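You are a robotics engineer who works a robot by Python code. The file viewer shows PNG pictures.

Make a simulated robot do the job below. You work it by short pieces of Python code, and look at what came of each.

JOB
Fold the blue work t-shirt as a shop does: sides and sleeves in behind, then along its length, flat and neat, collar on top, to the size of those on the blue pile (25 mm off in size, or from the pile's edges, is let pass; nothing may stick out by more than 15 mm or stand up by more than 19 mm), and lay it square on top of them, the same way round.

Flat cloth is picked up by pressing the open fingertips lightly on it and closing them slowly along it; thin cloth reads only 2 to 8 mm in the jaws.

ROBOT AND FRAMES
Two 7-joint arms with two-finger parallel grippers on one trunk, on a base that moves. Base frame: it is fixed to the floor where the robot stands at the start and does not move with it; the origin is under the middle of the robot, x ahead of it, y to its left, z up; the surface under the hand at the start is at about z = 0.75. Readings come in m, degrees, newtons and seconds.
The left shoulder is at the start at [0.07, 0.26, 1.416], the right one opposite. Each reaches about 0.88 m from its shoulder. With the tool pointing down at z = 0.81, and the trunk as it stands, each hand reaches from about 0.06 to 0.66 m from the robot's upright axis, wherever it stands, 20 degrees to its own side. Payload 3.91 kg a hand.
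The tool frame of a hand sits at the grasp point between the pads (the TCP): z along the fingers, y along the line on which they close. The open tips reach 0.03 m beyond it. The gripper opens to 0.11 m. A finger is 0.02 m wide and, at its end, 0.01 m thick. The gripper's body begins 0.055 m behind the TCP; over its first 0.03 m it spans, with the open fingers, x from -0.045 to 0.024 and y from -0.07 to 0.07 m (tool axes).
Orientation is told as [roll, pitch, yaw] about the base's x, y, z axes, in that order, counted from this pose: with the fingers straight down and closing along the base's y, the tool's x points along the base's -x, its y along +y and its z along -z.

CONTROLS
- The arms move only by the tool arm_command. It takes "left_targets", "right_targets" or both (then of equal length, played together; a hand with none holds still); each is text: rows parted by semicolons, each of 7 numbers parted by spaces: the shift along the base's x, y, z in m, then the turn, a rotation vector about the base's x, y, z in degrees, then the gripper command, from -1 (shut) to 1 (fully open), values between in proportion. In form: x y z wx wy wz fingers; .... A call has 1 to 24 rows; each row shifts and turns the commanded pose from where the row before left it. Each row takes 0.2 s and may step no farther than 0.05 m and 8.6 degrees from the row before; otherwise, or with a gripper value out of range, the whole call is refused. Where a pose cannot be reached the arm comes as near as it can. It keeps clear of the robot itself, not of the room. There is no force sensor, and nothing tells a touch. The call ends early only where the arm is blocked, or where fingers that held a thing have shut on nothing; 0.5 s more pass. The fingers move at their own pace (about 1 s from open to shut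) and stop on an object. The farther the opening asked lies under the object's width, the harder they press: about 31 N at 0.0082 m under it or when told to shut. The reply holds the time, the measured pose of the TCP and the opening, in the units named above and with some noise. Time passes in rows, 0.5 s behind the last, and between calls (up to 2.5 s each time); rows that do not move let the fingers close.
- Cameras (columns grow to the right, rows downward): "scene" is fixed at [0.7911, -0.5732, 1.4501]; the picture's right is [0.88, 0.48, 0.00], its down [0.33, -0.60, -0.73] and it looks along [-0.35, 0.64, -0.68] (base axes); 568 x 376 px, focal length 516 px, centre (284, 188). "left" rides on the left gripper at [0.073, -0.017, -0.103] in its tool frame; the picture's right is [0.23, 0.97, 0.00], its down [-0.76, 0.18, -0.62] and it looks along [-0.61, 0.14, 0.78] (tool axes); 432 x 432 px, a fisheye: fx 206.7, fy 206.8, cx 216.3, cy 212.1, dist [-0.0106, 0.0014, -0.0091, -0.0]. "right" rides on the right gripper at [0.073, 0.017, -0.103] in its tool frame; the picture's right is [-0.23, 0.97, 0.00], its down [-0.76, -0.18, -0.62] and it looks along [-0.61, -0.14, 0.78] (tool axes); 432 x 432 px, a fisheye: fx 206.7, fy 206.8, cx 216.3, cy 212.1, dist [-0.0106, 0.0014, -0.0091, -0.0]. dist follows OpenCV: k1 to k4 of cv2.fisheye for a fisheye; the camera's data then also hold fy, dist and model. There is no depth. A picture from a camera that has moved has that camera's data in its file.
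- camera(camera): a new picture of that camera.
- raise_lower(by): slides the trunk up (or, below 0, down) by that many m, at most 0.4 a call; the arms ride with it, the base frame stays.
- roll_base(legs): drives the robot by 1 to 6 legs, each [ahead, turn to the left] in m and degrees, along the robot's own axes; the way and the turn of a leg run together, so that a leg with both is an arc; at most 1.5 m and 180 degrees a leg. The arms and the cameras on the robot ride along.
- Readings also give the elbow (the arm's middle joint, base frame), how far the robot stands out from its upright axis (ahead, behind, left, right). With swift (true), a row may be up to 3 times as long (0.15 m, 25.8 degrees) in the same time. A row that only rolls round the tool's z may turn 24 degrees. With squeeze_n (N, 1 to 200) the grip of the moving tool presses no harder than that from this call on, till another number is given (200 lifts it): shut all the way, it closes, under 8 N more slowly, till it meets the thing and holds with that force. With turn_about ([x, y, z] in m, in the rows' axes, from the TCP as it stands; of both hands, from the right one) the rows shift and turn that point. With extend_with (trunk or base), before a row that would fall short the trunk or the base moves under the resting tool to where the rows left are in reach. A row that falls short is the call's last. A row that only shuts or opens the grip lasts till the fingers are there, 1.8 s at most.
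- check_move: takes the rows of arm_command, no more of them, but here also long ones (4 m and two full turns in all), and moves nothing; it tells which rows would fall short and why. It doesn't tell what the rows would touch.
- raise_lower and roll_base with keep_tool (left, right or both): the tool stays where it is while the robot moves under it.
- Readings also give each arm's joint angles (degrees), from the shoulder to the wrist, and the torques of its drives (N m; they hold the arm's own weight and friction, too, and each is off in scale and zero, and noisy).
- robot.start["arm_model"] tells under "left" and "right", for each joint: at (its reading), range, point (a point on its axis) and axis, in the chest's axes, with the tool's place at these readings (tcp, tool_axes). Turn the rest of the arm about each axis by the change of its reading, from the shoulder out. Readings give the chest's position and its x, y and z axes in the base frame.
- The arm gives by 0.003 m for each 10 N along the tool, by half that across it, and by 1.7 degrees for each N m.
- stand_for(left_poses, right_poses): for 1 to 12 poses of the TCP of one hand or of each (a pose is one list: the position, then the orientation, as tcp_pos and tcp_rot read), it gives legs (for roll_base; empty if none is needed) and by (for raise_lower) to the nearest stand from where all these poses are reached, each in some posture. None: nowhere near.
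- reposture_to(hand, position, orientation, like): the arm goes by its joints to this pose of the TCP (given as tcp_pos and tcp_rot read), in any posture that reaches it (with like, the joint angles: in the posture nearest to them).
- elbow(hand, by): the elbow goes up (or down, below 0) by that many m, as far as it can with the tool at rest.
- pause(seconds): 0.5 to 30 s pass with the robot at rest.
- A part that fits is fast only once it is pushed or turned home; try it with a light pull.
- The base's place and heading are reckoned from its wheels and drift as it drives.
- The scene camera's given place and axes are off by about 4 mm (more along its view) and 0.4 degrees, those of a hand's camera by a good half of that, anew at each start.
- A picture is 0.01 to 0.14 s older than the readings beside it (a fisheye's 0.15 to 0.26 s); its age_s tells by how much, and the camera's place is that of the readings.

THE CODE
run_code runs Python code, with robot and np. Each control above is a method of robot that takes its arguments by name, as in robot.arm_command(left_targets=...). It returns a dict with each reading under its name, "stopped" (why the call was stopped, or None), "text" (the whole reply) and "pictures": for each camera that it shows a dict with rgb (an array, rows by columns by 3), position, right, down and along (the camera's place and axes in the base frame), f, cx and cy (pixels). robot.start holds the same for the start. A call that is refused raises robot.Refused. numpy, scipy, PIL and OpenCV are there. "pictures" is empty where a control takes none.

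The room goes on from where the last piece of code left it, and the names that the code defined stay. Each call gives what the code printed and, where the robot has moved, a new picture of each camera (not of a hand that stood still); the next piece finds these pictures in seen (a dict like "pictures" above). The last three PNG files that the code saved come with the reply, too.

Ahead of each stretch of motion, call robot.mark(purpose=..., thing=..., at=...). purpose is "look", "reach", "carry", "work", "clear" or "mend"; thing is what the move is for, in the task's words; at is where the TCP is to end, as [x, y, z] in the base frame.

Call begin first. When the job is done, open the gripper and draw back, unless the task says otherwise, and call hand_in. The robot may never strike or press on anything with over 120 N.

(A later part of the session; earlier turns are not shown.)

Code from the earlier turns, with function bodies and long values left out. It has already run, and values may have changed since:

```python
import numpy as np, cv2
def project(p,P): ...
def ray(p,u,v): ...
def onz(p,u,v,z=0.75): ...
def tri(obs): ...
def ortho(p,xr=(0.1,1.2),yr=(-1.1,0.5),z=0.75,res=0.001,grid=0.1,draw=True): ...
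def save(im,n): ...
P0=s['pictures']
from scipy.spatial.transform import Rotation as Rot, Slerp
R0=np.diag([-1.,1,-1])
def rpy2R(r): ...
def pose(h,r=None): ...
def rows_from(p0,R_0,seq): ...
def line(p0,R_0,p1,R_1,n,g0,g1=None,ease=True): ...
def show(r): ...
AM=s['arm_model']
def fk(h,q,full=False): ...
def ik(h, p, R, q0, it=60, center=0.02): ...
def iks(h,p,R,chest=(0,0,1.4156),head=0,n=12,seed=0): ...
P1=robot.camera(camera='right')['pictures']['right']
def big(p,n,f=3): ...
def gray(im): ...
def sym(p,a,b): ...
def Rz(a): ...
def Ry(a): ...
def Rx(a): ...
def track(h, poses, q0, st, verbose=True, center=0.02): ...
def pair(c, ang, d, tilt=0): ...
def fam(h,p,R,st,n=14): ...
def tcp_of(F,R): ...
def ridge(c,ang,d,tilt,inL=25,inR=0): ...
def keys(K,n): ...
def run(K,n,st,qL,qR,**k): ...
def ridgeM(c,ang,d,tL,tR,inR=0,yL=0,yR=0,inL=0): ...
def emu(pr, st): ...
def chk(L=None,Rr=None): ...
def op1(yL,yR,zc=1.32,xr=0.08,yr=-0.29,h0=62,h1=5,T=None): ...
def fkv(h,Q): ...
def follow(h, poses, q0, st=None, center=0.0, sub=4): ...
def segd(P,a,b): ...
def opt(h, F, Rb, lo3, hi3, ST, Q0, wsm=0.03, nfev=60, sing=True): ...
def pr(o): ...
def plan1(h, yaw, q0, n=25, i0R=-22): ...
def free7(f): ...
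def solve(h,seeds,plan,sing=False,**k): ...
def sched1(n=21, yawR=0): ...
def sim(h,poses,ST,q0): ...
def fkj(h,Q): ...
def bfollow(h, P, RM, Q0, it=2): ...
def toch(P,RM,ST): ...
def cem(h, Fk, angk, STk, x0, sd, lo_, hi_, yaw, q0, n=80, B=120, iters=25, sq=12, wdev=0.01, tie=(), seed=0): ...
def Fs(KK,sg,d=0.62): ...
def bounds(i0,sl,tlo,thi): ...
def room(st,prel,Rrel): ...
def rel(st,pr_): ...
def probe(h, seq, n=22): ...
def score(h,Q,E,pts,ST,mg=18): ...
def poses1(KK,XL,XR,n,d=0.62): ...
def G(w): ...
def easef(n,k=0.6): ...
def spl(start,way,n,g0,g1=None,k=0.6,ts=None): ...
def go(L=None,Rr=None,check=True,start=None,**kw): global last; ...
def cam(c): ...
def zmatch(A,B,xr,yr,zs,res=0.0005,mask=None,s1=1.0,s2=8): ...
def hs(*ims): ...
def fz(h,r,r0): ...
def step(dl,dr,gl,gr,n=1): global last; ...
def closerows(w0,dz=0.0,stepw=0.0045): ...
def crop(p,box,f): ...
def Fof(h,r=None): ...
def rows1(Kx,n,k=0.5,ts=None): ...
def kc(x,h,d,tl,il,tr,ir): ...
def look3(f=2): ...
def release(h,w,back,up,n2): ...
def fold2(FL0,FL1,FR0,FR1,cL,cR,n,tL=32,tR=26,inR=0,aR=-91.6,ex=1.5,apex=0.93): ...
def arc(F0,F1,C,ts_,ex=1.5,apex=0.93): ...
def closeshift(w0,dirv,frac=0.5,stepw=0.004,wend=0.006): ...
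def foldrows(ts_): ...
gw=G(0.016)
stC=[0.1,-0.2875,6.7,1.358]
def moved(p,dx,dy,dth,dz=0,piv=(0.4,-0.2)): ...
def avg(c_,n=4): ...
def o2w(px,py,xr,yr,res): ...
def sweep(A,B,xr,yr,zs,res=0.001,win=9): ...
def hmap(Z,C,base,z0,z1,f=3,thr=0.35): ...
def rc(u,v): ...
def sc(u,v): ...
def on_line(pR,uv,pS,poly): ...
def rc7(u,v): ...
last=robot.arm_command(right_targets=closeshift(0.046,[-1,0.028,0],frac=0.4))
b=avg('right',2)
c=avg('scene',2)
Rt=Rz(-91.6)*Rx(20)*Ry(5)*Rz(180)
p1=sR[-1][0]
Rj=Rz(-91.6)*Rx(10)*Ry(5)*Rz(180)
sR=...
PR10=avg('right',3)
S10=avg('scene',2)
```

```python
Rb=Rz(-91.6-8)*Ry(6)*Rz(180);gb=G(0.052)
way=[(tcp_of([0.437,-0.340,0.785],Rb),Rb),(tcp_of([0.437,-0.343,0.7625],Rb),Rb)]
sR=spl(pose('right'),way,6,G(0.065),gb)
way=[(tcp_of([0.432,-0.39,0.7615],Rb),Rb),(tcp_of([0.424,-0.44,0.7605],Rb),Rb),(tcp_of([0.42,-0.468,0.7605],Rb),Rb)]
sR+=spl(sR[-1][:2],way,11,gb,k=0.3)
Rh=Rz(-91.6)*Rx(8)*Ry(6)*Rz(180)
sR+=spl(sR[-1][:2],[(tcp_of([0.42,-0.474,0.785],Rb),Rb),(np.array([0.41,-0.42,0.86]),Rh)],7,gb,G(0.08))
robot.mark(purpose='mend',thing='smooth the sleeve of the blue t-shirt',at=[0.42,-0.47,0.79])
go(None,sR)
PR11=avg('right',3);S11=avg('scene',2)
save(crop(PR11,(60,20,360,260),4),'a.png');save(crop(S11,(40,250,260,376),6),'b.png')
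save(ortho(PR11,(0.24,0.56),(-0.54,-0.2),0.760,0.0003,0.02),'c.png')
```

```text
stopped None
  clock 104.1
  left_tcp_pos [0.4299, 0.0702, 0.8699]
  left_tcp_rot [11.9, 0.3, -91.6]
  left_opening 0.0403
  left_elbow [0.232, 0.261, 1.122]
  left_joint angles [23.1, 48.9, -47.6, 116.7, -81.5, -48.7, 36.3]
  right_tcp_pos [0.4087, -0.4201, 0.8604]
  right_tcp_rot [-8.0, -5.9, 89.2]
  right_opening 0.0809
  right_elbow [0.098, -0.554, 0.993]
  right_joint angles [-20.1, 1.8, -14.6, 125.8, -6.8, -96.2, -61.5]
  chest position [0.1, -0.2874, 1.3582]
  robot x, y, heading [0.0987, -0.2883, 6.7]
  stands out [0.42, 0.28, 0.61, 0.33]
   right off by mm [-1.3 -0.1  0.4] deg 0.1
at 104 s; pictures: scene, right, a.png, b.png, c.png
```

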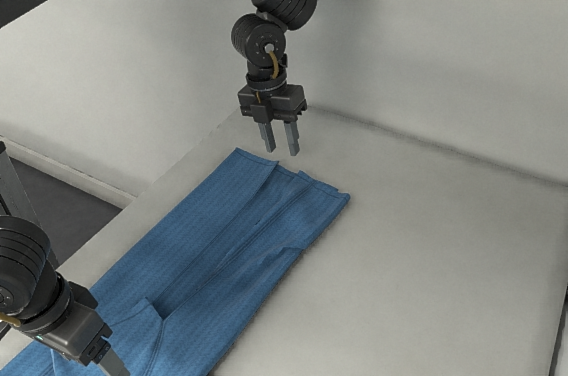

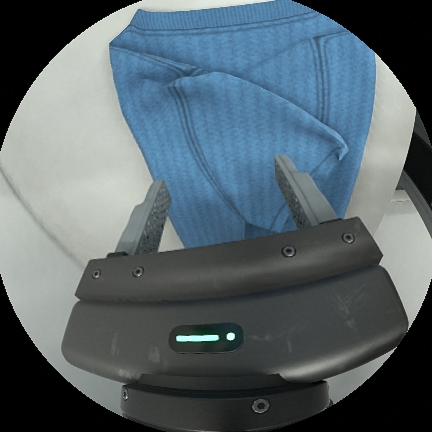

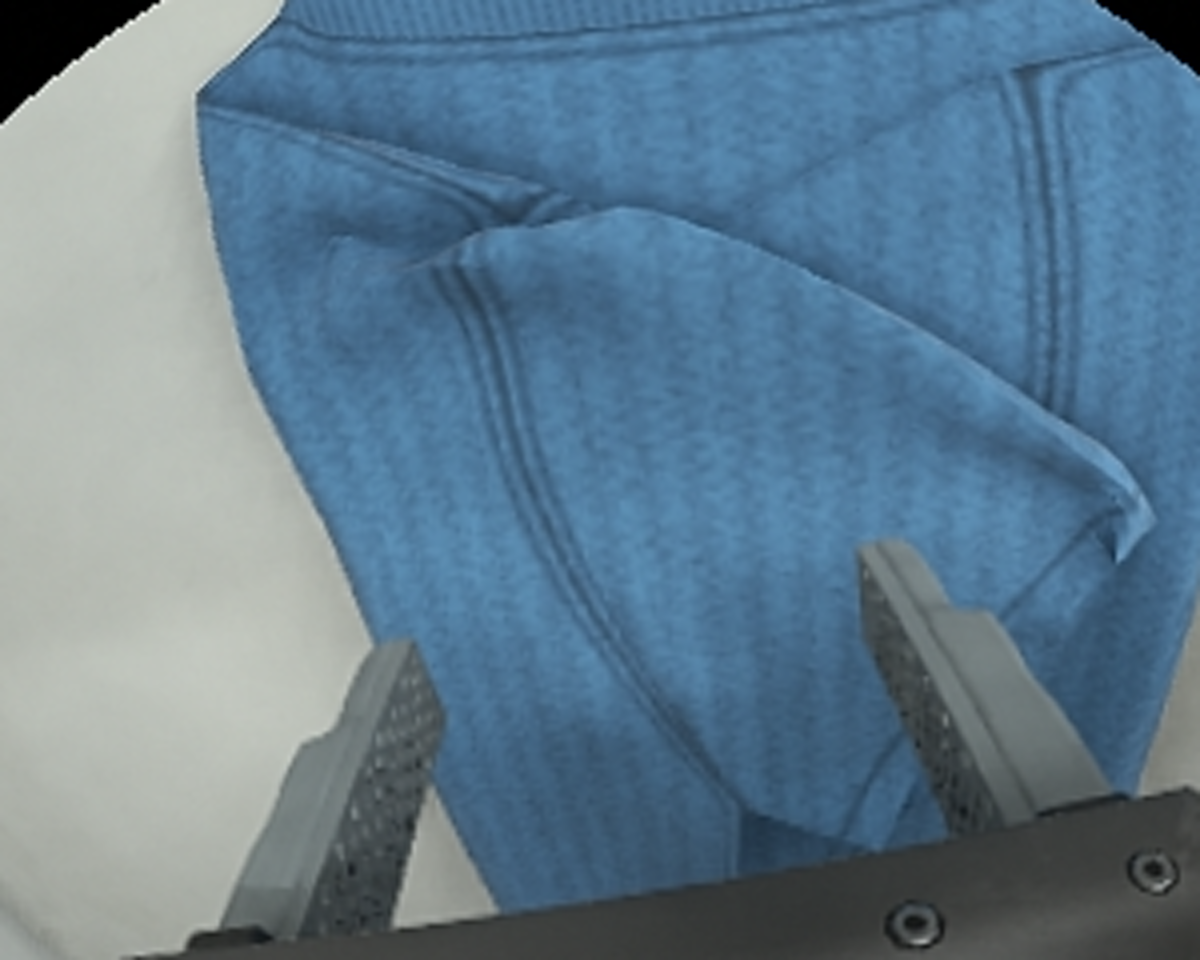

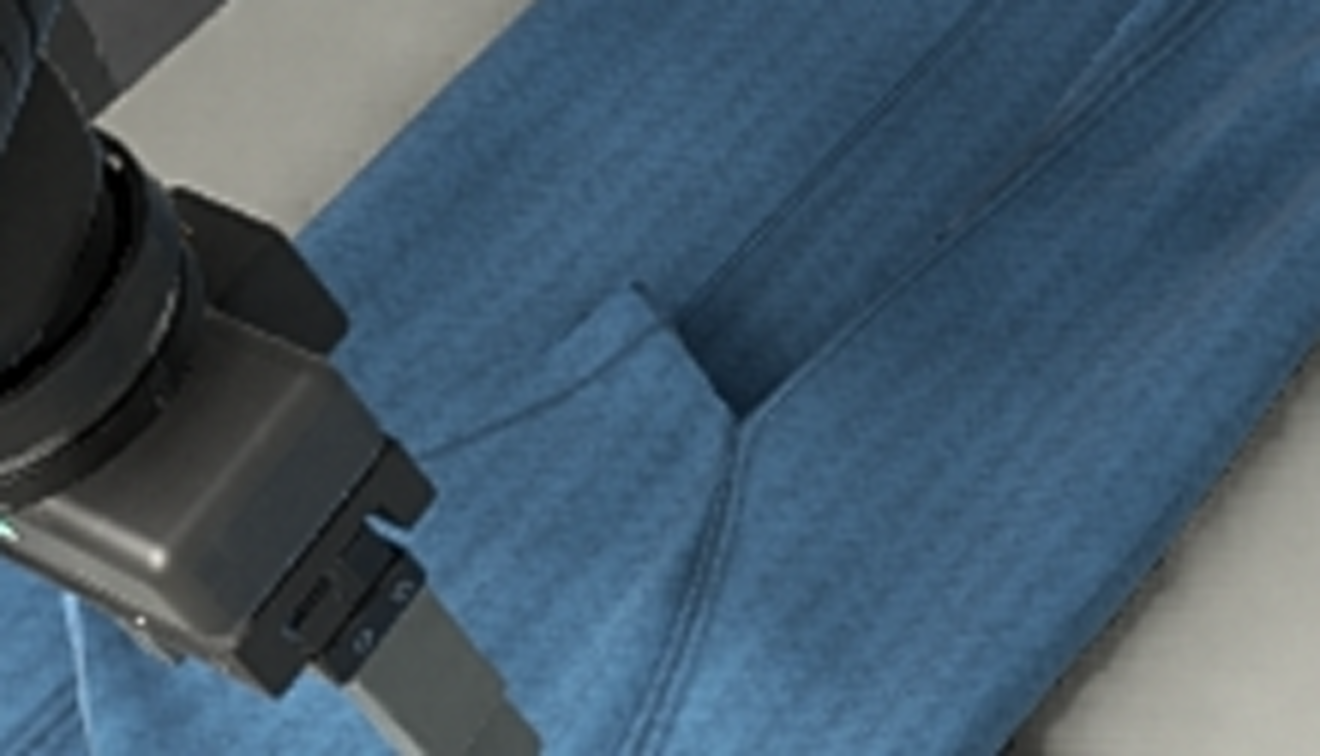

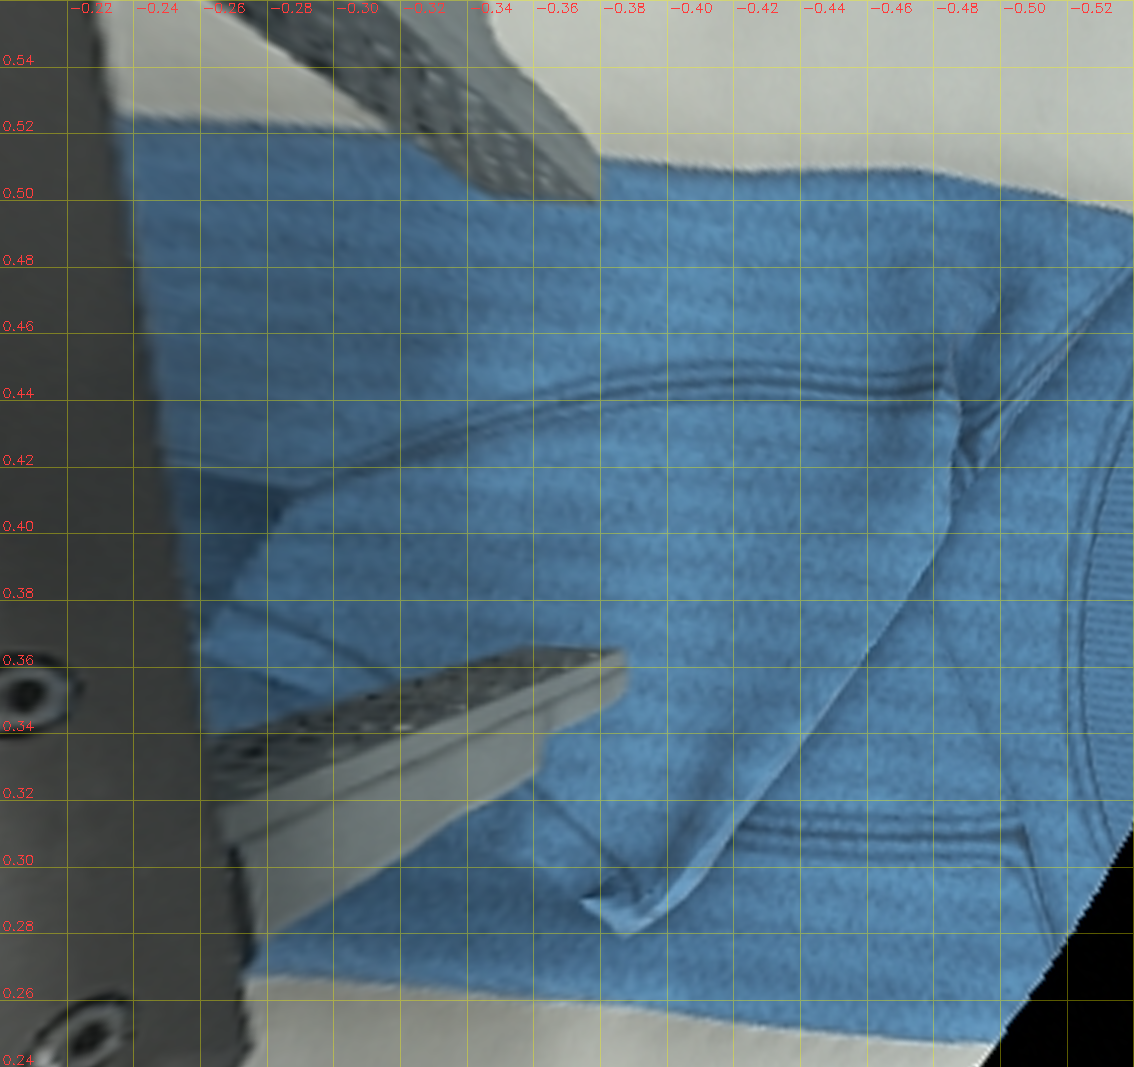

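```python
PL11=avg('left',3);Sx=moved(S11,0.0,-0.030,-2.4)
save(ortho(Sx,(0.15,0.65),(-0.6,0.25),0.757,0.0006,0.05),'a.png')
save(hs(ortho(PL11,(0.2,0.6),(-0.15,0.2),0.757,0.0005,0.05),ortho(PR11,(0.2,0.6),(-0.62,-0.22),0.757,0.0005,0.05)),'b.png')
```

```text
at 104 s; pictures: a.png, b.png
```

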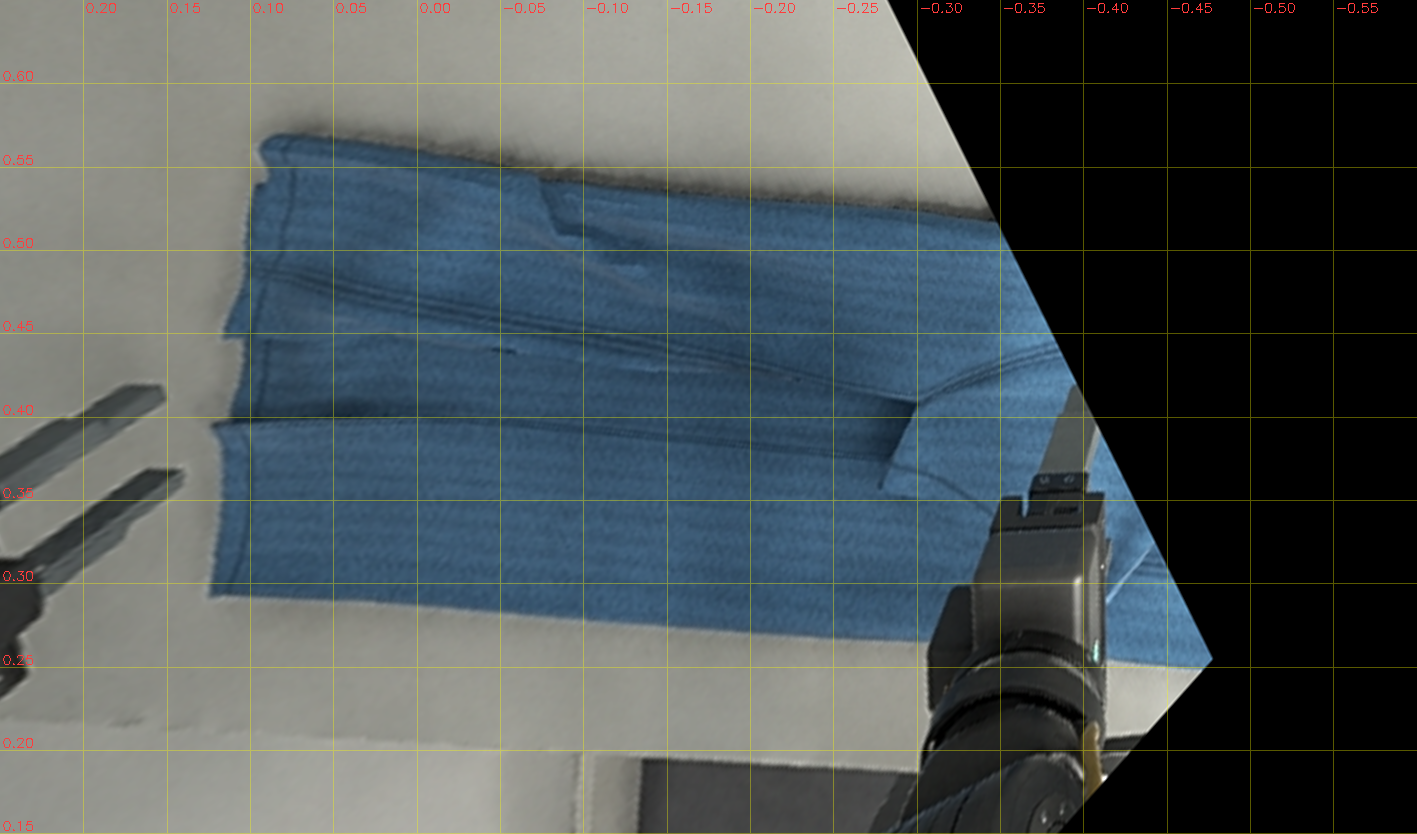

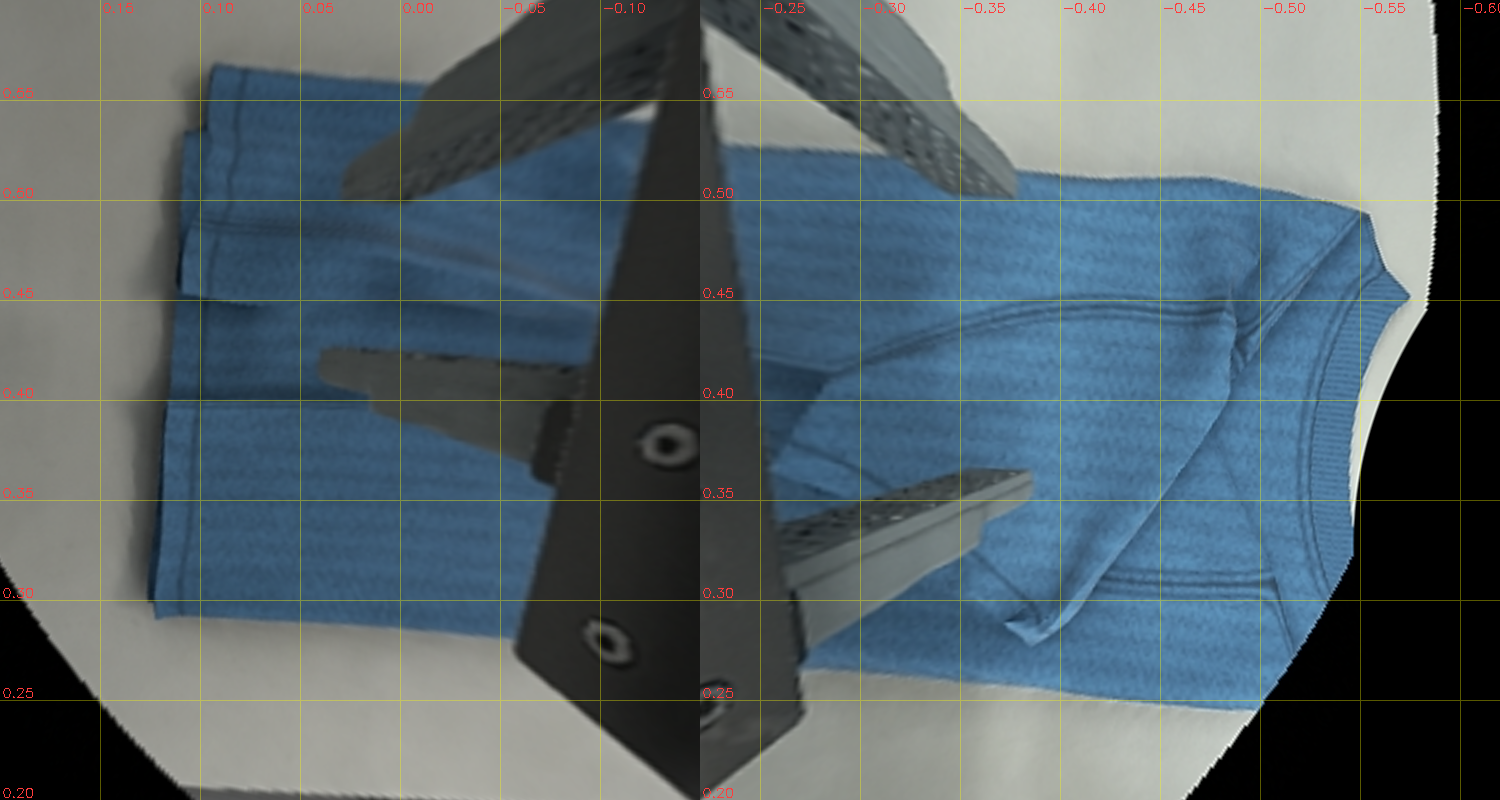

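```python
S=avg('scene');PL=avg('left');PR=avg('right')
big(S,'s.png',2);save(cv2.resize(hs(PL['rgb'],PR['rgb']),None,fx=1.6,fy=1.6),'h.png')
save(ortho(moved(S,0,-0.03,-2.4),(0.05,1.05),(-1.1,0.45),0.755,0.0012),'o.png')
print(AM['left']['range'],AM['right']['range'])
```

```text
[[-66.0, 170.0], [-23.0, 147.0], [-147.0, 147.0], [2.0, 144.0], [-84.0, 84.0], [-115.0, 115.0], [-172.0, 172.0]] [[-66.0, 170.0], [-23.0, 147.0], [-147.0, 147.0], [2.0, 144.0], [-84.0, 84.0], [-115.0, 115.0], [-172.0, 172.0]]
at 104 s; pictures: s.png, h.png, o.png
```

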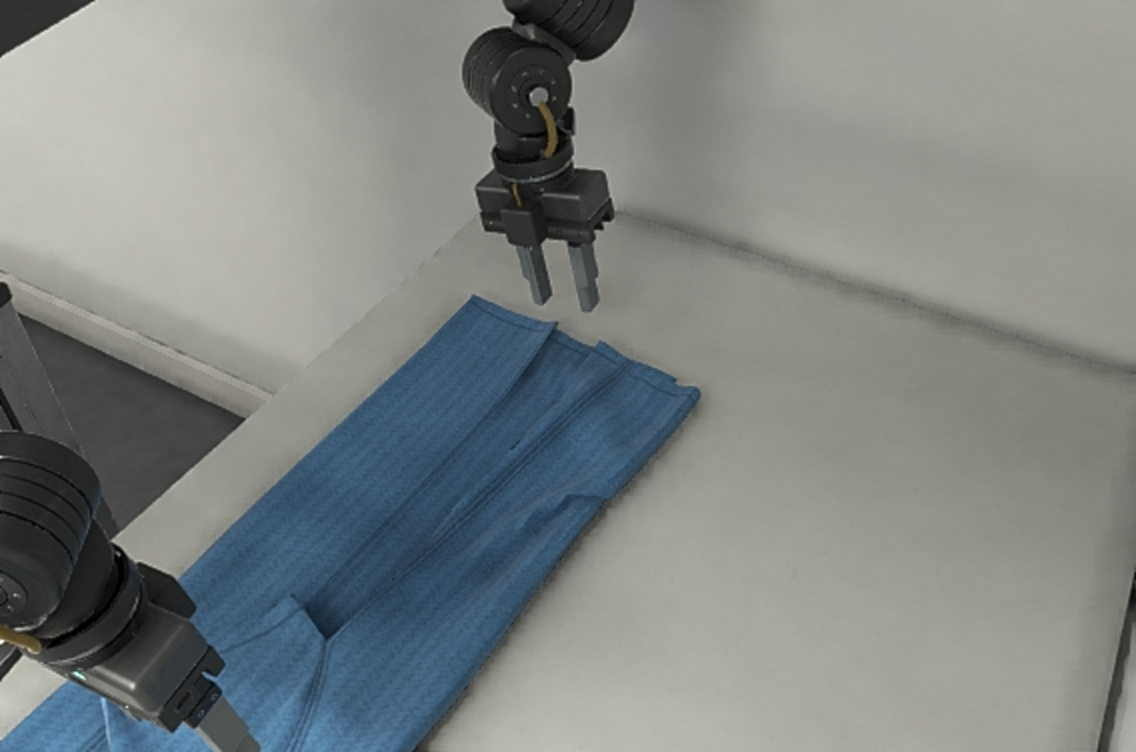

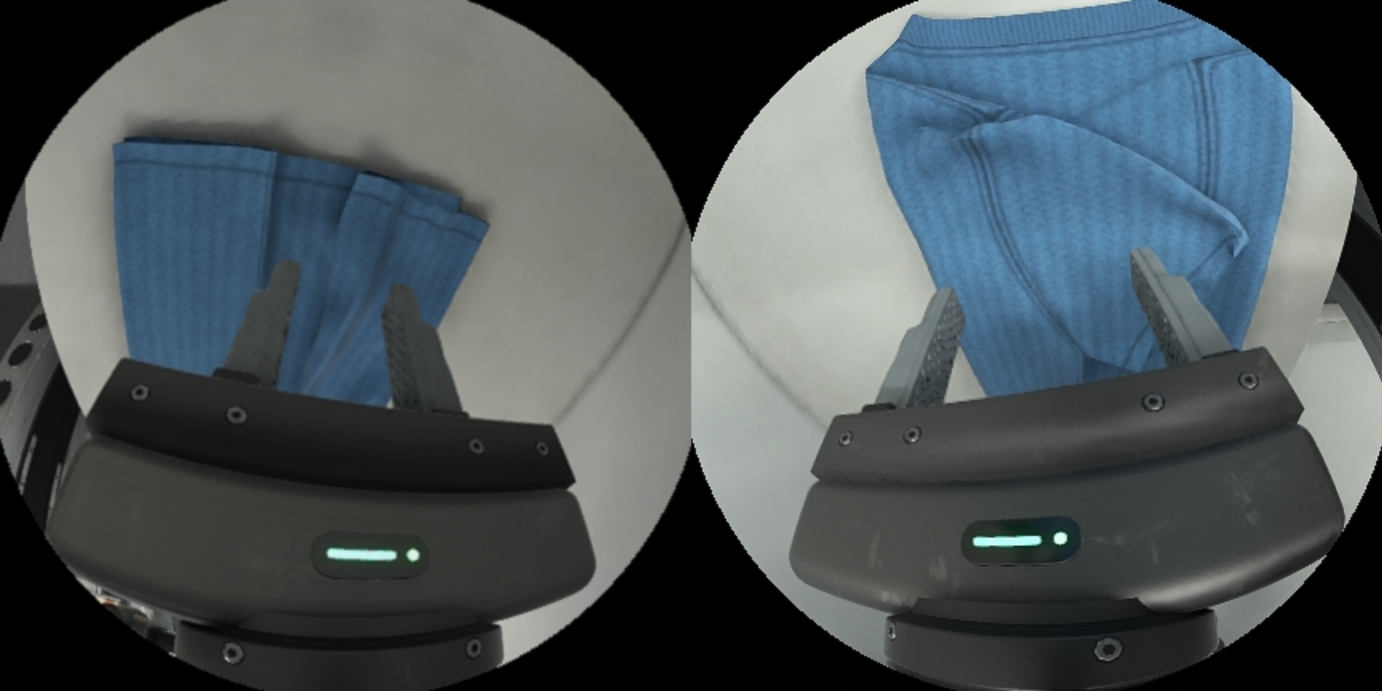

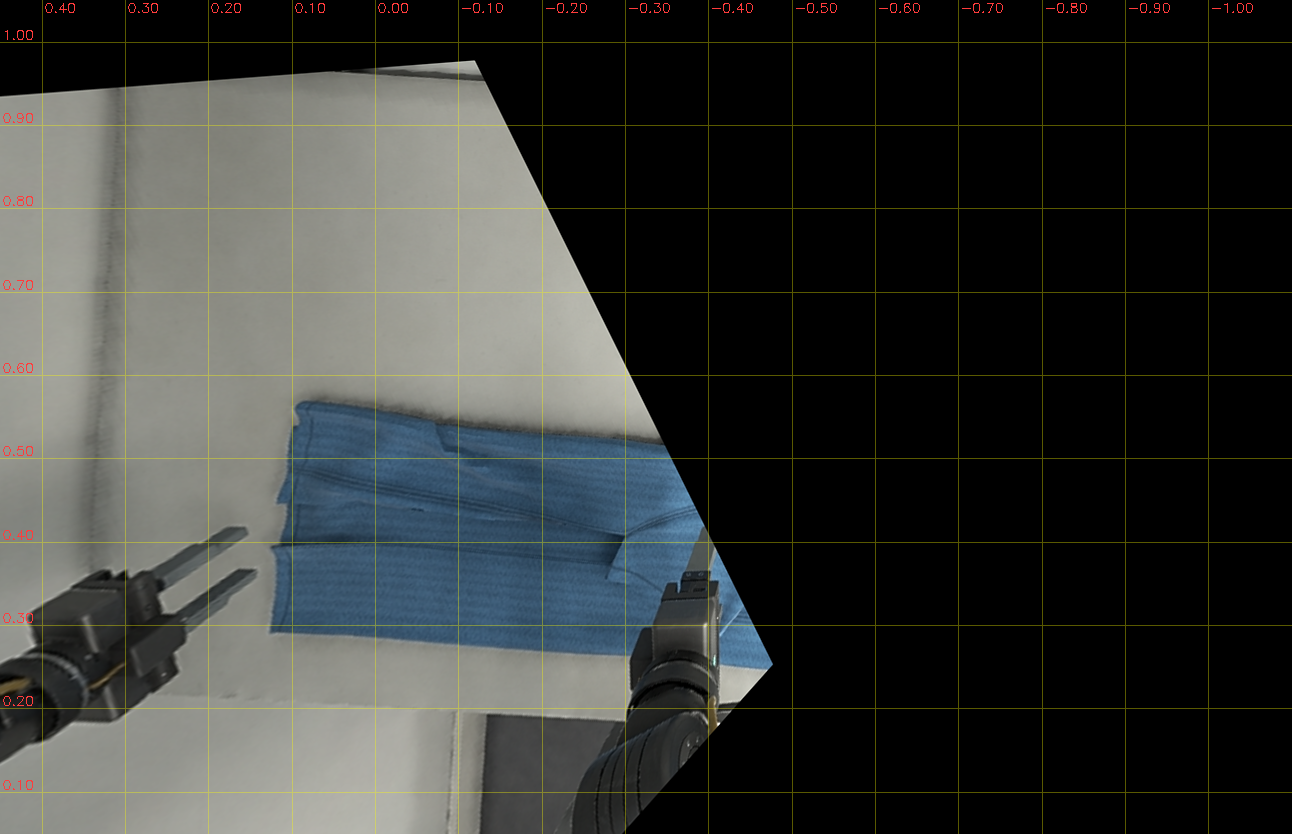

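```python
print(type(P0),list(P0.keys()) if isinstance(P0,dict) else None)
print(type(P1),list(P1.keys()) if isinstance(P1,dict) else None)
def getp(P): return P if 'rgb' in P else P['right']
a,b=getp(P0),getp(P1)
print(a['position'],a['along'],b['position'],b['along'])
save(cv2.resize(hs(a['rgb'],b['rgb']),None,fx=2,fy=2,interpolation=cv2.INTER_CUBIC),'p.png')
save(ortho(b,(-0.1,0.9),(-1.25,-0.45),0.78,0.001),'po.png')
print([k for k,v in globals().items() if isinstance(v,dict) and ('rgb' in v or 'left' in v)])
```

```text
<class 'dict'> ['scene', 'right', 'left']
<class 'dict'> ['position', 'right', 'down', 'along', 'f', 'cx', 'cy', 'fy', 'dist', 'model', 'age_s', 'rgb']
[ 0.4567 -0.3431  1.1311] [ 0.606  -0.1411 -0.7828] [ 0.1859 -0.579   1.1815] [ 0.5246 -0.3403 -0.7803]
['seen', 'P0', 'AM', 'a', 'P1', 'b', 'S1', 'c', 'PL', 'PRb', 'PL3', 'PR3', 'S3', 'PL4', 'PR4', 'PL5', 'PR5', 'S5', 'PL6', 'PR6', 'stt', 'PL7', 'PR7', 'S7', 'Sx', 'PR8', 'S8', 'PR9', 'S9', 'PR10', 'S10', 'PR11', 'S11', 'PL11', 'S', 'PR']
at 104 s; pictures: p.png, po.png
```

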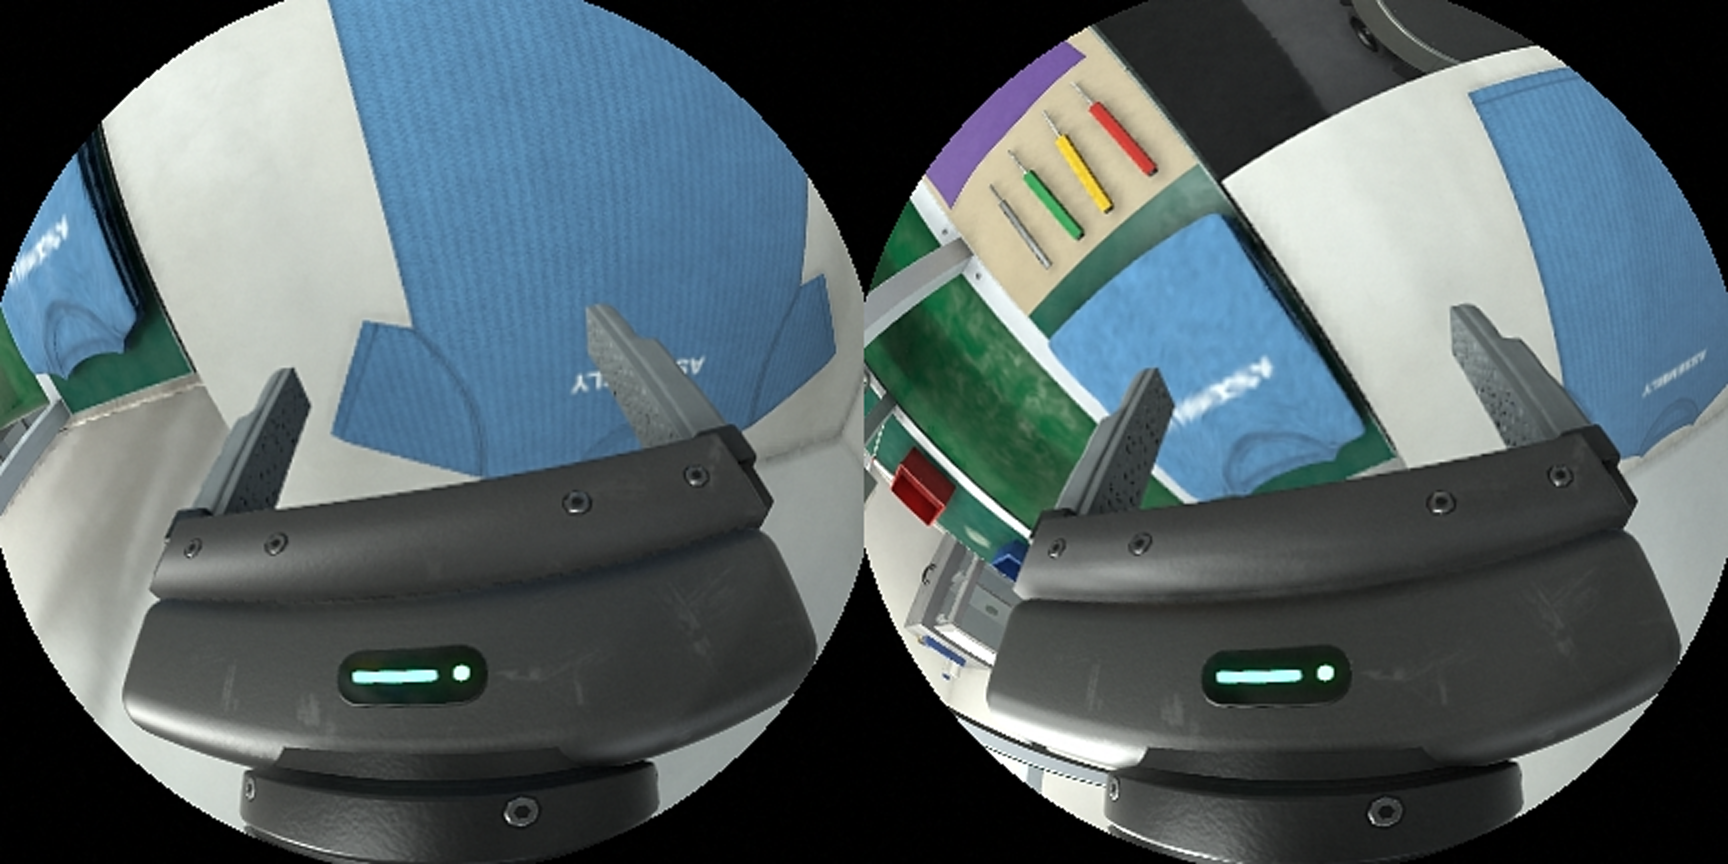

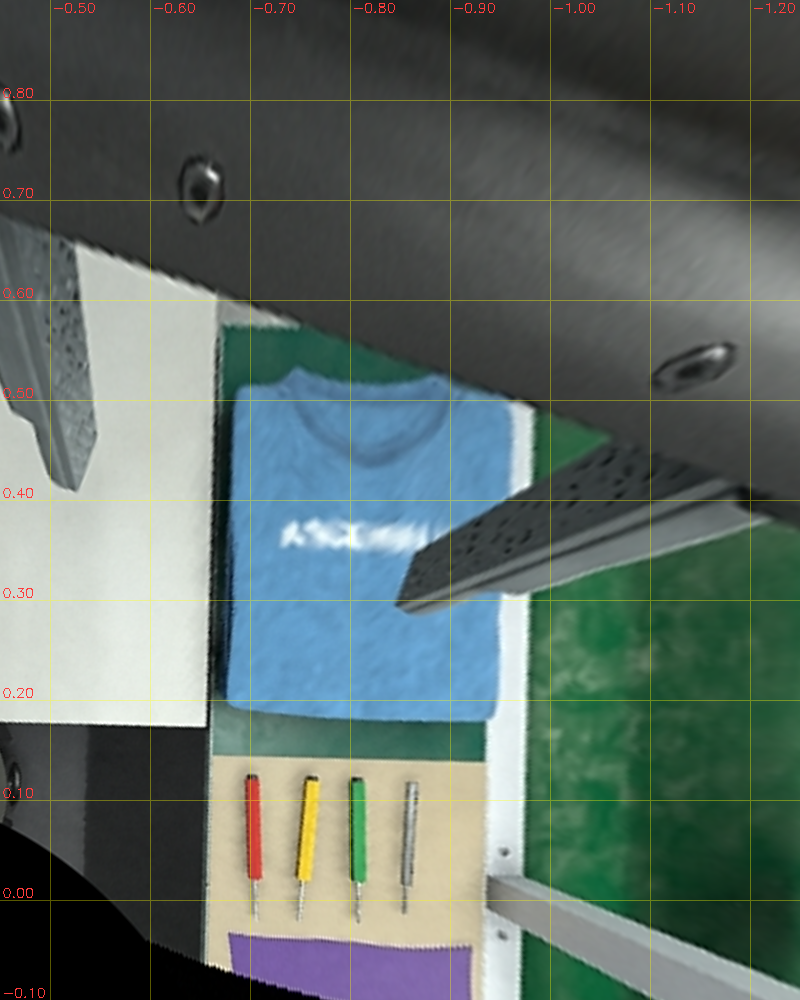

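```python
oR=ortho(PR,(0.15,0.65),(-0.7,-0.2),0.759,0.0007,grid=0.05);oL=ortho(PL,(0.15,0.65),(-0.2,0.3),0.756,0.0007,grid=0.05)
save(hs(oL,oR),'o.png')
A0=-95.3;A1=-182.4
Hc=np.array([0.430,0.1075]);ax=lambda a:np.array([np.cos(np.radians(a)),np.sin(np.radians(a))])
C0=Hc+0.335*ax(A0);sL,sR=0.15,0.52
C1=np.array([0.152,-0.29])-(0.668-0.335)*ax(A1)
outl=np.array([[0,0.1375],[0,-0.1375],[0.668,0.125],[0.668,-0.125],[0.698,0.085],[0.698,-0.085]])
def spt(C,a,s,u=0): return C+(s-0.335)*ax(a)+u*ax(a+90)
def slide_keys():
    return np.array([[C0[0],C0[1],A0],[0.455,-0.24,A0-20],[0.515,-0.265,A0-42],[0.545,-0.29,A0-66],[0.53,-0.302,A0-83],[C1[0],C1[1],A1]])
K=keys(slide_keys(),16)
for k in K:
    pts=np.array([spt(k[:2],k[2],s,u) for s,u in outl]);print(k.round(3),'xmin %.3f xmax %.3f ymin %.3f ymax %.3f'%(pts[:,0].min(),pts[:,0].max(),pts[:,1].min(),pts[:,1].max()))
def hands(k,zl=0.7545,zr=0.758):
    return (np.r_[spt(k[:2],k[2],sL),zl+0.03],Rz(k[2])),(np.r_[spt(k[:2],k[2],sR),zr+0.03],Rz(k[2]+180))
stC=[0.1,-0.2875,6.7,1.358];stD=[0.14,-0.286,-2.4,1.358];stE=[0.14,-0.286,-2.4,1.278]
for i,h in enumerate(('left','right')):
    p,R=hands(K[0])[i];up=np.array([0,0,0.1])
    poses=[(p+up,R),(p+up,R),(p+up*0.2,R)]+[hands(k)[i] for k in K[::3]]
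    sim(h,poses,[stC,stD,stE]+[stE]*6,last[h+'_joint angles'])
```

```text
[  0.399  -0.226 -95.3  ] xmin 0.244 xmax 0.567 ymin -0.595 ymax 0.120
[   0.417   -0.23  -101.748] xmin 0.227 xmax 0.620 ymin -0.602 ymax 0.126
[   0.436   -0.234 -108.418] xmin 0.212 xmax 0.672 ymin -0.606 ymax 0.127
[   0.455   -0.24  -115.3  ] xmin 0.200 xmax 0.722 ymin -0.605 ymax 0.122
[   0.476   -0.247 -122.407] xmin 0.192 xmax 0.772 ymin -0.599 ymax 0.109
[   0.498   -0.256 -129.747] xmin 0.189 xmax 0.818 ymin -0.592 ymax 0.089
[   0.515   -0.265 -137.3  ] xmin 0.186 xmax 0.854 ymin -0.583 ymax 0.063
[   0.529   -0.274 -145.449] xmin 0.182 xmax 0.883 ymin -0.566 ymax 0.029
[   0.54    -0.283 -153.83 ] xmin 0.177 xmax 0.901 ymin -0.542 ymax -0.012
[   0.545   -0.29  -161.3  ] xmin 0.174 xmax 0.906 ymin -0.515 ymax -0.052
[   0.543   -0.295 -168.167] xmin 0.170 xmax 0.899 ymin -0.486 ymax -0.092
[   0.537   -0.3   -174.388] xmin 0.168 xmax 0.884 ymin -0.457 ymax -0.130
[   0.53    -0.302 -178.3  ] xmin 0.165 xmax 0.869 ymin -0.437 ymax -0.155
[   0.519   -0.303 -180.342] xmin 0.156 xmax 0.855 ymin -0.442 ymax -0.168
[   0.504   -0.304 -181.826] xmin 0.138 xmax 0.843 ymin -0.452 ymax -0.168
[   0.485   -0.304 -182.4  ] xmin 0.118 xmax 0.825 ymin -0.455 ymax -0.165
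l [ 0.42 -0.04  0.88] 6 [ 59  33 -95 118 -83 -34  72] err 0 margin 1 el [0.4  0.19 1.18] rel [ 0.35  0.44 -0.18]
l [ 0.42 -0.04  0.88] -2 [ 54  41 -99 131 -83 -42  87] err 0 margin 1 el [0.47 0.19 1.17] rel [ 0.31  0.49 -0.18]
l [ 0.42 -0.04  0.8 ] -2 [ 54  41 -99 131 -83 -42  87] err 0 margin 1 el [0.47 0.19 1.09] rel [ 0.31  0.49 -0.18]
l [ 0.42 -0.04  0.78] -2 [ 51  42 -99 127 -79 -44  81] err 0 margin 5 el [0.46 0.19 1.08] rel [ 0.3   0.49 -0.19]
l [ 0.53 -0.07  0.78] -2 [ 58  36 -94 108 -76 -31  47] err 0 margin 8 el [0.51 0.15 1.11] rel [ 0.35  0.46 -0.17]
l [ 0.65 -0.14  0.78] -2 [ 66  21 -95  80 -72 -20  12] err 0 margin 12 el [0.56 0.06 1.12] rel [ 0.4   0.36 -0.15]
l [ 0.72 -0.23  0.78] -2 [  70    0 -102   46  -67   -6  -21] err 0 margin 17 el [ 0.57 -0.07  1.14] rel [ 0.42  0.23 -0.13]
l [ 0.71 -0.3   0.78] -2 [  70  -13 -110   32  -66    2  -37] err 0 margin 10 el [ 0.55 -0.15  1.15] rel [ 0.41  0.15 -0.13]
l [ 0.67 -0.31  0.78] -2 [  70   -8 -106   51  -68   -8  -30] err 0 margin 15 el [ 0.56 -0.13  1.14] rel [ 0.41  0.18 -0.14]
r [ 0.38 -0.41  0.89] 6 [ -16    3  -21  129   -9 -113  -49] err 0 margin 2 el [ 0.12 -0.55  0.99] rel [-0.01 -0.27 -0.37]
r [ 0.38 -0.41  0.89] -2 [ -16    3  -28  128  -14 -113  -46] err 0 margin 2 el [ 0.12 -0.55  0.99] rel [-0.01 -0.26 -0.37]
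r [ 0.38 -0.41  0.81] -2 [ -16    3  -28  128  -14 -113  -46] err 0 margin 2 el [ 0.12 -0.55  0.91] rel [-0.01 -0.26 -0.37]
r [ 0.38 -0.41  0.79] -2 [ -16    4  -29  125  -14 -109  -45] err 0 margin 6 el [ 0.12 -0.55  0.91] rel [-0.01 -0.27 -0.37]
r [ 0.38 -0.41  0.79] -2 [ -16    5  -31  125  -13 -109  -24] err 0 margin 6 el [ 0.12 -0.56  0.91] rel [-0.01 -0.28 -0.37]
r [ 0.38 -0.39  0.79] -2 [ -14    5  -35  124  -12 -110    1] err 0 margin 5 el [ 0.13 -0.56  0.9 ] rel [ 0.   -0.28 -0.37]
r [ 0.37 -0.35  0.79] -2 [ -10    5  -44  121  -11 -110   33] err 0 margin 5 el [ 0.15 -0.56  0.9 ] rel [ 0.02 -0.27 -0.38]
r [ 0.35 -0.31  0.79] -2 [  -8    4  -54  118  -11 -111   60] err 0 margin 4 el [ 0.17 -0.55  0.9 ] rel [ 0.04 -0.26 -0.38]
r [ 0.3  -0.3   0.79] -2 [  -8    6  -62  119  -13 -110   74] err 0 margin 5 el [ 0.16 -0.56  0.9 ] rel [ 0.03 -0.27 -0.38]
at 104 s; pictures: o.png
```

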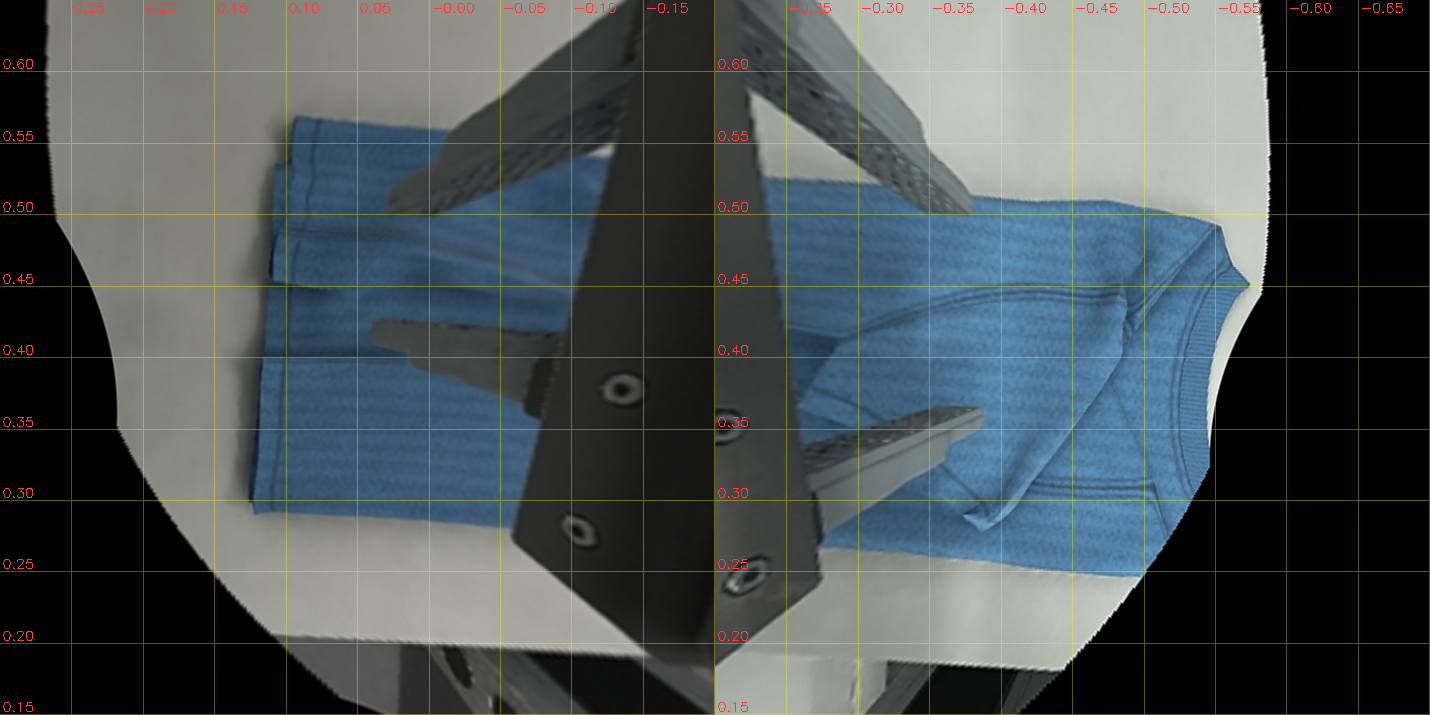

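```python
def selfmotion(h,q0,step=3,n=80):
    lo,hi=np.array(AM[h]['range']).T;t0,R_0=fk(h,q0);out=[np.array(q0,float)]
    for sgn in (1,-1):
        q=np.array(q0,float);prev=None;lst=[]
        for i in range(n):
            t,Rt,pts,axs=fk(h,q,True);J=np.vstack([np.cross(axs,t-pts).T,0.3*axs.T]);nv=np.linalg.svd(J)[2][-1]
            if prev is None: nv=nv*sgn*np.sign(nv[2])
            elif nv@prev<0: nv=-nv
            prev=nv;q=q+step*nv
            Q,E,_=bfollow(h,t0[None,None],R_0[None,None],q[None]);q=Q[0,0]
            if (q<lo-0).any() or (q>hi+0).any(): break
            lst.append(q.copy())
        out=out+lst if sgn==1 else lst[::-1]+out
    return np.array(out)
def dense(seq,per=0.025):
    # seq: list of (p,R,stand)
    P=[];RM=[];ST=[];idx=[]
    for i,(p,R,st) in enumerate(seq):
        if i==0: P.append(p);RM.append(R.as_matrix()@R0);ST.append(st);idx.append(0);continue
        p0,Ra,st0=seq[i-1];rv=(R*Ra.inv()).as_rotvec();d=np.array(st)-st0
        n=max(1,int(max(np.linalg.norm(np.array(p)-p0)/per,np.degrees(np.linalg.norm(rv))/5,np.linalg.norm(d[[0,1,3]])/per,abs(d[2])/3)))
        for k in range(1,n+1):
            t=k/n;P.append(np.array(p0)+(np.array(p)-p0)*t);RM.append((Rot.from_rotvec(rv*t)*Ra).as_matrix()@R0);ST.append(np.array(st0)+d*t)
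        idx.append(len(P)-1)
    return np.array(P),np.array(RM),np.array(ST,float),idx
def multi(h,seq,Q0,names=None,showq=None):
    P,RM,ST,idx=dense(seq);B=len(Q0)
    Q,E,pts=bfollow(h,*toch(np.repeat(P[:,None],B,1),np.repeat(RM[:,None],B,1),ST),Q0)
    lo,hi=np.array(AM[h]['range']).T;mg=np.minimum(Q-lo,hi-Q).min(-1)
    lim=100+np.clip((np.abs(Q[...,6])-15)*0.5,0,20);mg=np.minimum(mg,lim+Q[...,5]);mg=np.where(E>0.006,-99,mg)
    H=Rot.from_euler('z',ST[:,2:3],degrees=True).as_matrix();el=np.einsum('tij,tbj->tbi',H,pts[:,:,3])+ST[:,None,[0,1,3]]
    if showq is None:
        for b in range(B):
            print(b,Q0[b].round().astype(int),el[0,b].round(2),' '.join('%3d'%mg[idx[i-1]+1:idx[i]+1,b].min() for i in range(1,len(idx))))
    else:
        for i,j in enumerate(idx): print(i,P[j].round(2),ST[j].round(2),Q[j,showq].round().astype(int),'m',int(mg[(idx[i-1]+1 if i else 0):j+1,showq].min()),'el',el[j,showq].round(2))
    return Q,mg,el,idx
def Rgrip(h,tilt,inpl=0,yaw=-2.4):
    # tilt: fingers swung forward (+x) from vertical; inpl>0: wrist leans to +y
    return Rz(yaw)*Ry(-tilt)*Rx(-inpl)*Rz(-90 if h=='left' else 90)
print(Rgrip('left',90,0,0).apply([0,0,-1]),Rgrip('left',0,30,0).apply([0,0,-1]))
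stF=[-0.2,-0.272,-2.4,1.278];stG=[0.09,-0.29,-25,1.278]
def fullseq(h,ip=25):
    i=0 if h=='left' else 1;sg=1-2*i;up=np.array([0,0,0.1])
    p,R=hands(K[0])[i];s=[(*pose(h),stC),(p+up,R,stC),(p+up,R,stD),(p+0.2*up,R,stE)]+[(*hands(k)[i],stE) for k in K[3::4]]
    def T(x,y,z,t,ipl,st): R=Rgrip(h,t,ipl);return (tcp_of([x,y,z],R),R,st)
    yy=lambda x:-0.29-(x-0.152)*0.042+sg*0.11
    s+=[T(0.79,yy(.79),0.755,0,0,stE),T(0.64,yy(.64),0.92,15,0,stE),T(0.48,yy(.48),1.06,30,0,stE),T(0.48,yy(.48),1.06,30,0,stF),T(0.18,yy(.18),0.775,65,0,stF),
        T(0.178,yy(.18),0.755,90,ip,stF),T(0.40,yy(.4),1.14,35,ip,stF)]
    yp=-0.83+sg*0.11
    s+=[T(0.33,yp+0.08,1.16,25,ip,stG),T(0.18,yp,1.11,10,ip,stG),T(0.33,yp,0.98,-10,ip,stG),T(0.47,yp,0.80,-35,ip,stG)]
    return s
SM={}
for h in ('left','right'):
    SM[h]=selfmotion(h,last[h+'_joint angles'])[::4];print(h);multi(h,fullseq(h),SM[h])
```

```text
[ 1.  0. -0.] [ 0.        -0.5       -0.8660254]
left
0 [  84   41 -146  119  -27  -39   53] [0.4  0.25 1.3 ]   2   1   1   3   5  -2  -1  -3 -99 -141 -135 -103 -83 -110 -144 -138 -119 -99
1 [  80   45 -138  119  -33  -40   50] [0.38 0.26 1.29]  10   8   8  10  12   3   5  -3 -99 -142 -136 -103 -84 -111 -144 -138 -118 -99
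2 [  76   48 -129  119  -39  -40   49] [0.36 0.27 1.27]  18  12  12  17  19  10  10  -3 -99 -142 -136 -103 -85 -111 -144 -138 -118 -99
3 [  70   51 -120  119  -44  -41   47] [0.34 0.28 1.26]  20  12  12  17  25  11  11  -3 -99 -142 -136 -103 -85 -111 -144 -138 -118 -99
4 [  64   53 -111  119  -49  -42   45] [0.33 0.29 1.24]  14  12  12  15  19  11  13  -3 -99 -142 -136 -103 -85 -111 -144 -138 -118 -99
5 [  58   54 -102  118  -53  -43   44] [0.31 0.29 1.22]   8   7   7   9  14  12  13  -3 -99 -142 -136 -103 -85 -111 -144 -138 -118 -99
6 [ 52  55 -93 118 -58 -43  43] [0.3  0.29 1.21]   2   1   1   3   8  12  14 -99 -99 -142 -136 -103 -85 -111 -144 -138 -118 -99
7 [ 46  55 -84 118 -62 -44  41] [0.28 0.29 1.19] -99  -4  -4  -2   3  10  13 -99 -99 -142 -136 -103 -85 -111 -144 -138 -119 -99
8 [ 40  54 -75 118 -67 -45  40] [0.27 0.29 1.17] -99 -10 -10  -7  -1   7  10 -99 -99 -140 -134 -103 -80 -110 -110 -89 -86 -99
9 [ 34  53 -66 117 -71 -46  39] [0.26 0.28 1.16] -99 -15 -15 -13  -7   4   8   0 -99 -140 -134 -103 -80 -110 -110 -89 -86 -99
10 [ 28  51 -56 117 -76 -47  38] [0.24 0.27 1.14] -99 -21 -21 -18 -12   1   6   0 -99 -140 -134 -103 -80 -110 -110 -89 -86 -99
11 [ 23  49 -48 117 -82 -49  36] [0.23 0.26 1.12] -99 -26 -26 -24 -17   0   5   0 -99 -140 -134 -103 -80 -110 -110 -89 -86 -99
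right
0 [  14   29  -82  124   82 -100  -80] [ 0.31 -0.68  1.02] -99   0   0   0 -13 -13   0 -99 -99 -46 -39 -99 -17 -28 -35 -30 -27 -99
1 [  9  28 -75 125  74 -99 -79] [ 0.28 -0.68  1.02] -99   0   0   0 -12 -13   1 -99 -99 -46 -39 -99 -16 -28 -36 -31 -28 -99
2 [  4  27 -67 125  66 -98 -78] [ 0.26 -0.68  1.01] -99   0   0   0 -11 -12   2 -99 -99 -45 -38 -99 -16 -28 -37 -32 -99 -99
3 [  0  25 -60 125  58 -98 -76] [ 0.23 -0.67  1.01] -99   1   1   0 -11 -11   2 -99 -99 -43 -37 -99 -16 -28 -37 -34 -29 -99
4 [ -4  23 -53 125  50 -97 -75] [ 0.21 -0.67  1.  ] -99   1   1  -1 -10 -10   3 -11 -99 -42 -36 -99 -16 -27 -37 -35 -30 -99
5 [ -8  21 -46 125  41 -97 -73] [ 0.18 -0.65  1.  ] -99   1   1  -1 -10 -10   3 -11 -99 -40 -36 -99 -17 -28 -38 -35 -31 -99
6 [-11  18 -40 126  32 -97 -71] [ 0.16 -0.64  0.99] -99   1   1  -1 -10 -10   4 -10 -99 -40 -36 -99 -17 -29 -38 -36 -31 -99
7 [-14  15 -34 126  23 -96 -69] [ 0.14 -0.62  0.99] -99   1   1  -2  -9 -10   4 -10 -99 -39 -35 -99 -18 -29 -38 -36 -31 -99
8 [-16  11 -28 126  14 -96 -66] [ 0.13 -0.6   0.99] -99   1   1  -3  -9  -9   4 -10 -99 -37 -34 -99 -20 -30 -38 -36 -31 -99
9 [-18   7 -22 126   5 -96 -64] [ 0.11 -0.58  0.99] -99   1   1  -3  -9  -8   4  -9 -99 -35 -32 -99 -23 -32 -37 -36 -31 -99
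10 [-20   3 -16 126  -4 -96 -62] [ 0.1  -0.56  0.99]   2   1   1  -4  -9  -7   4 -10 -99 -31 -29 -99 -27 -99 -36 -36 -31 -99
11 [-21  -1 -10 126 -14 -96 -60] [ 0.09 -0.54  0.99]   1   1   1  -5  -9  -6   4 -99 -99 -27 -26 -99 -36 -99 -36 -35 -31 -99
12 [-21  -6  -5 126 -23 -96 -58] [ 0.09 -0.51  1.  ]   1   1   1  -6 -10  -5   3 -99 -99 -36 -34 -45 -60 -99 -44 -34 -30 -99
13 [-21 -10   1 126 -33 -97 -56] [ 0.09 -0.48  1.  ]   1   0   0  -7 -10  -5   3 -99 -99 -47 -44 -82 -99 -99 -55 -33 -29 -99
14 [-20 -15   7 125 -42 -97 -53] [ 0.09 -0.46  1.  ]   1   0   0  -8 -11  -5   2 -99 -99 -53 -49 -116 -123 -99 -61 -32 -32 -99
15 [-19 -19  13 125 -51 -97 -51] [ 0.1  -0.43  1.01]   0   0   0 -10 -12  -5   1 -99 -99 -99 -99 -99 -99 -99 -93 -80 -83 -99
at 104 s; pictures: none, as the robot has not moved
```

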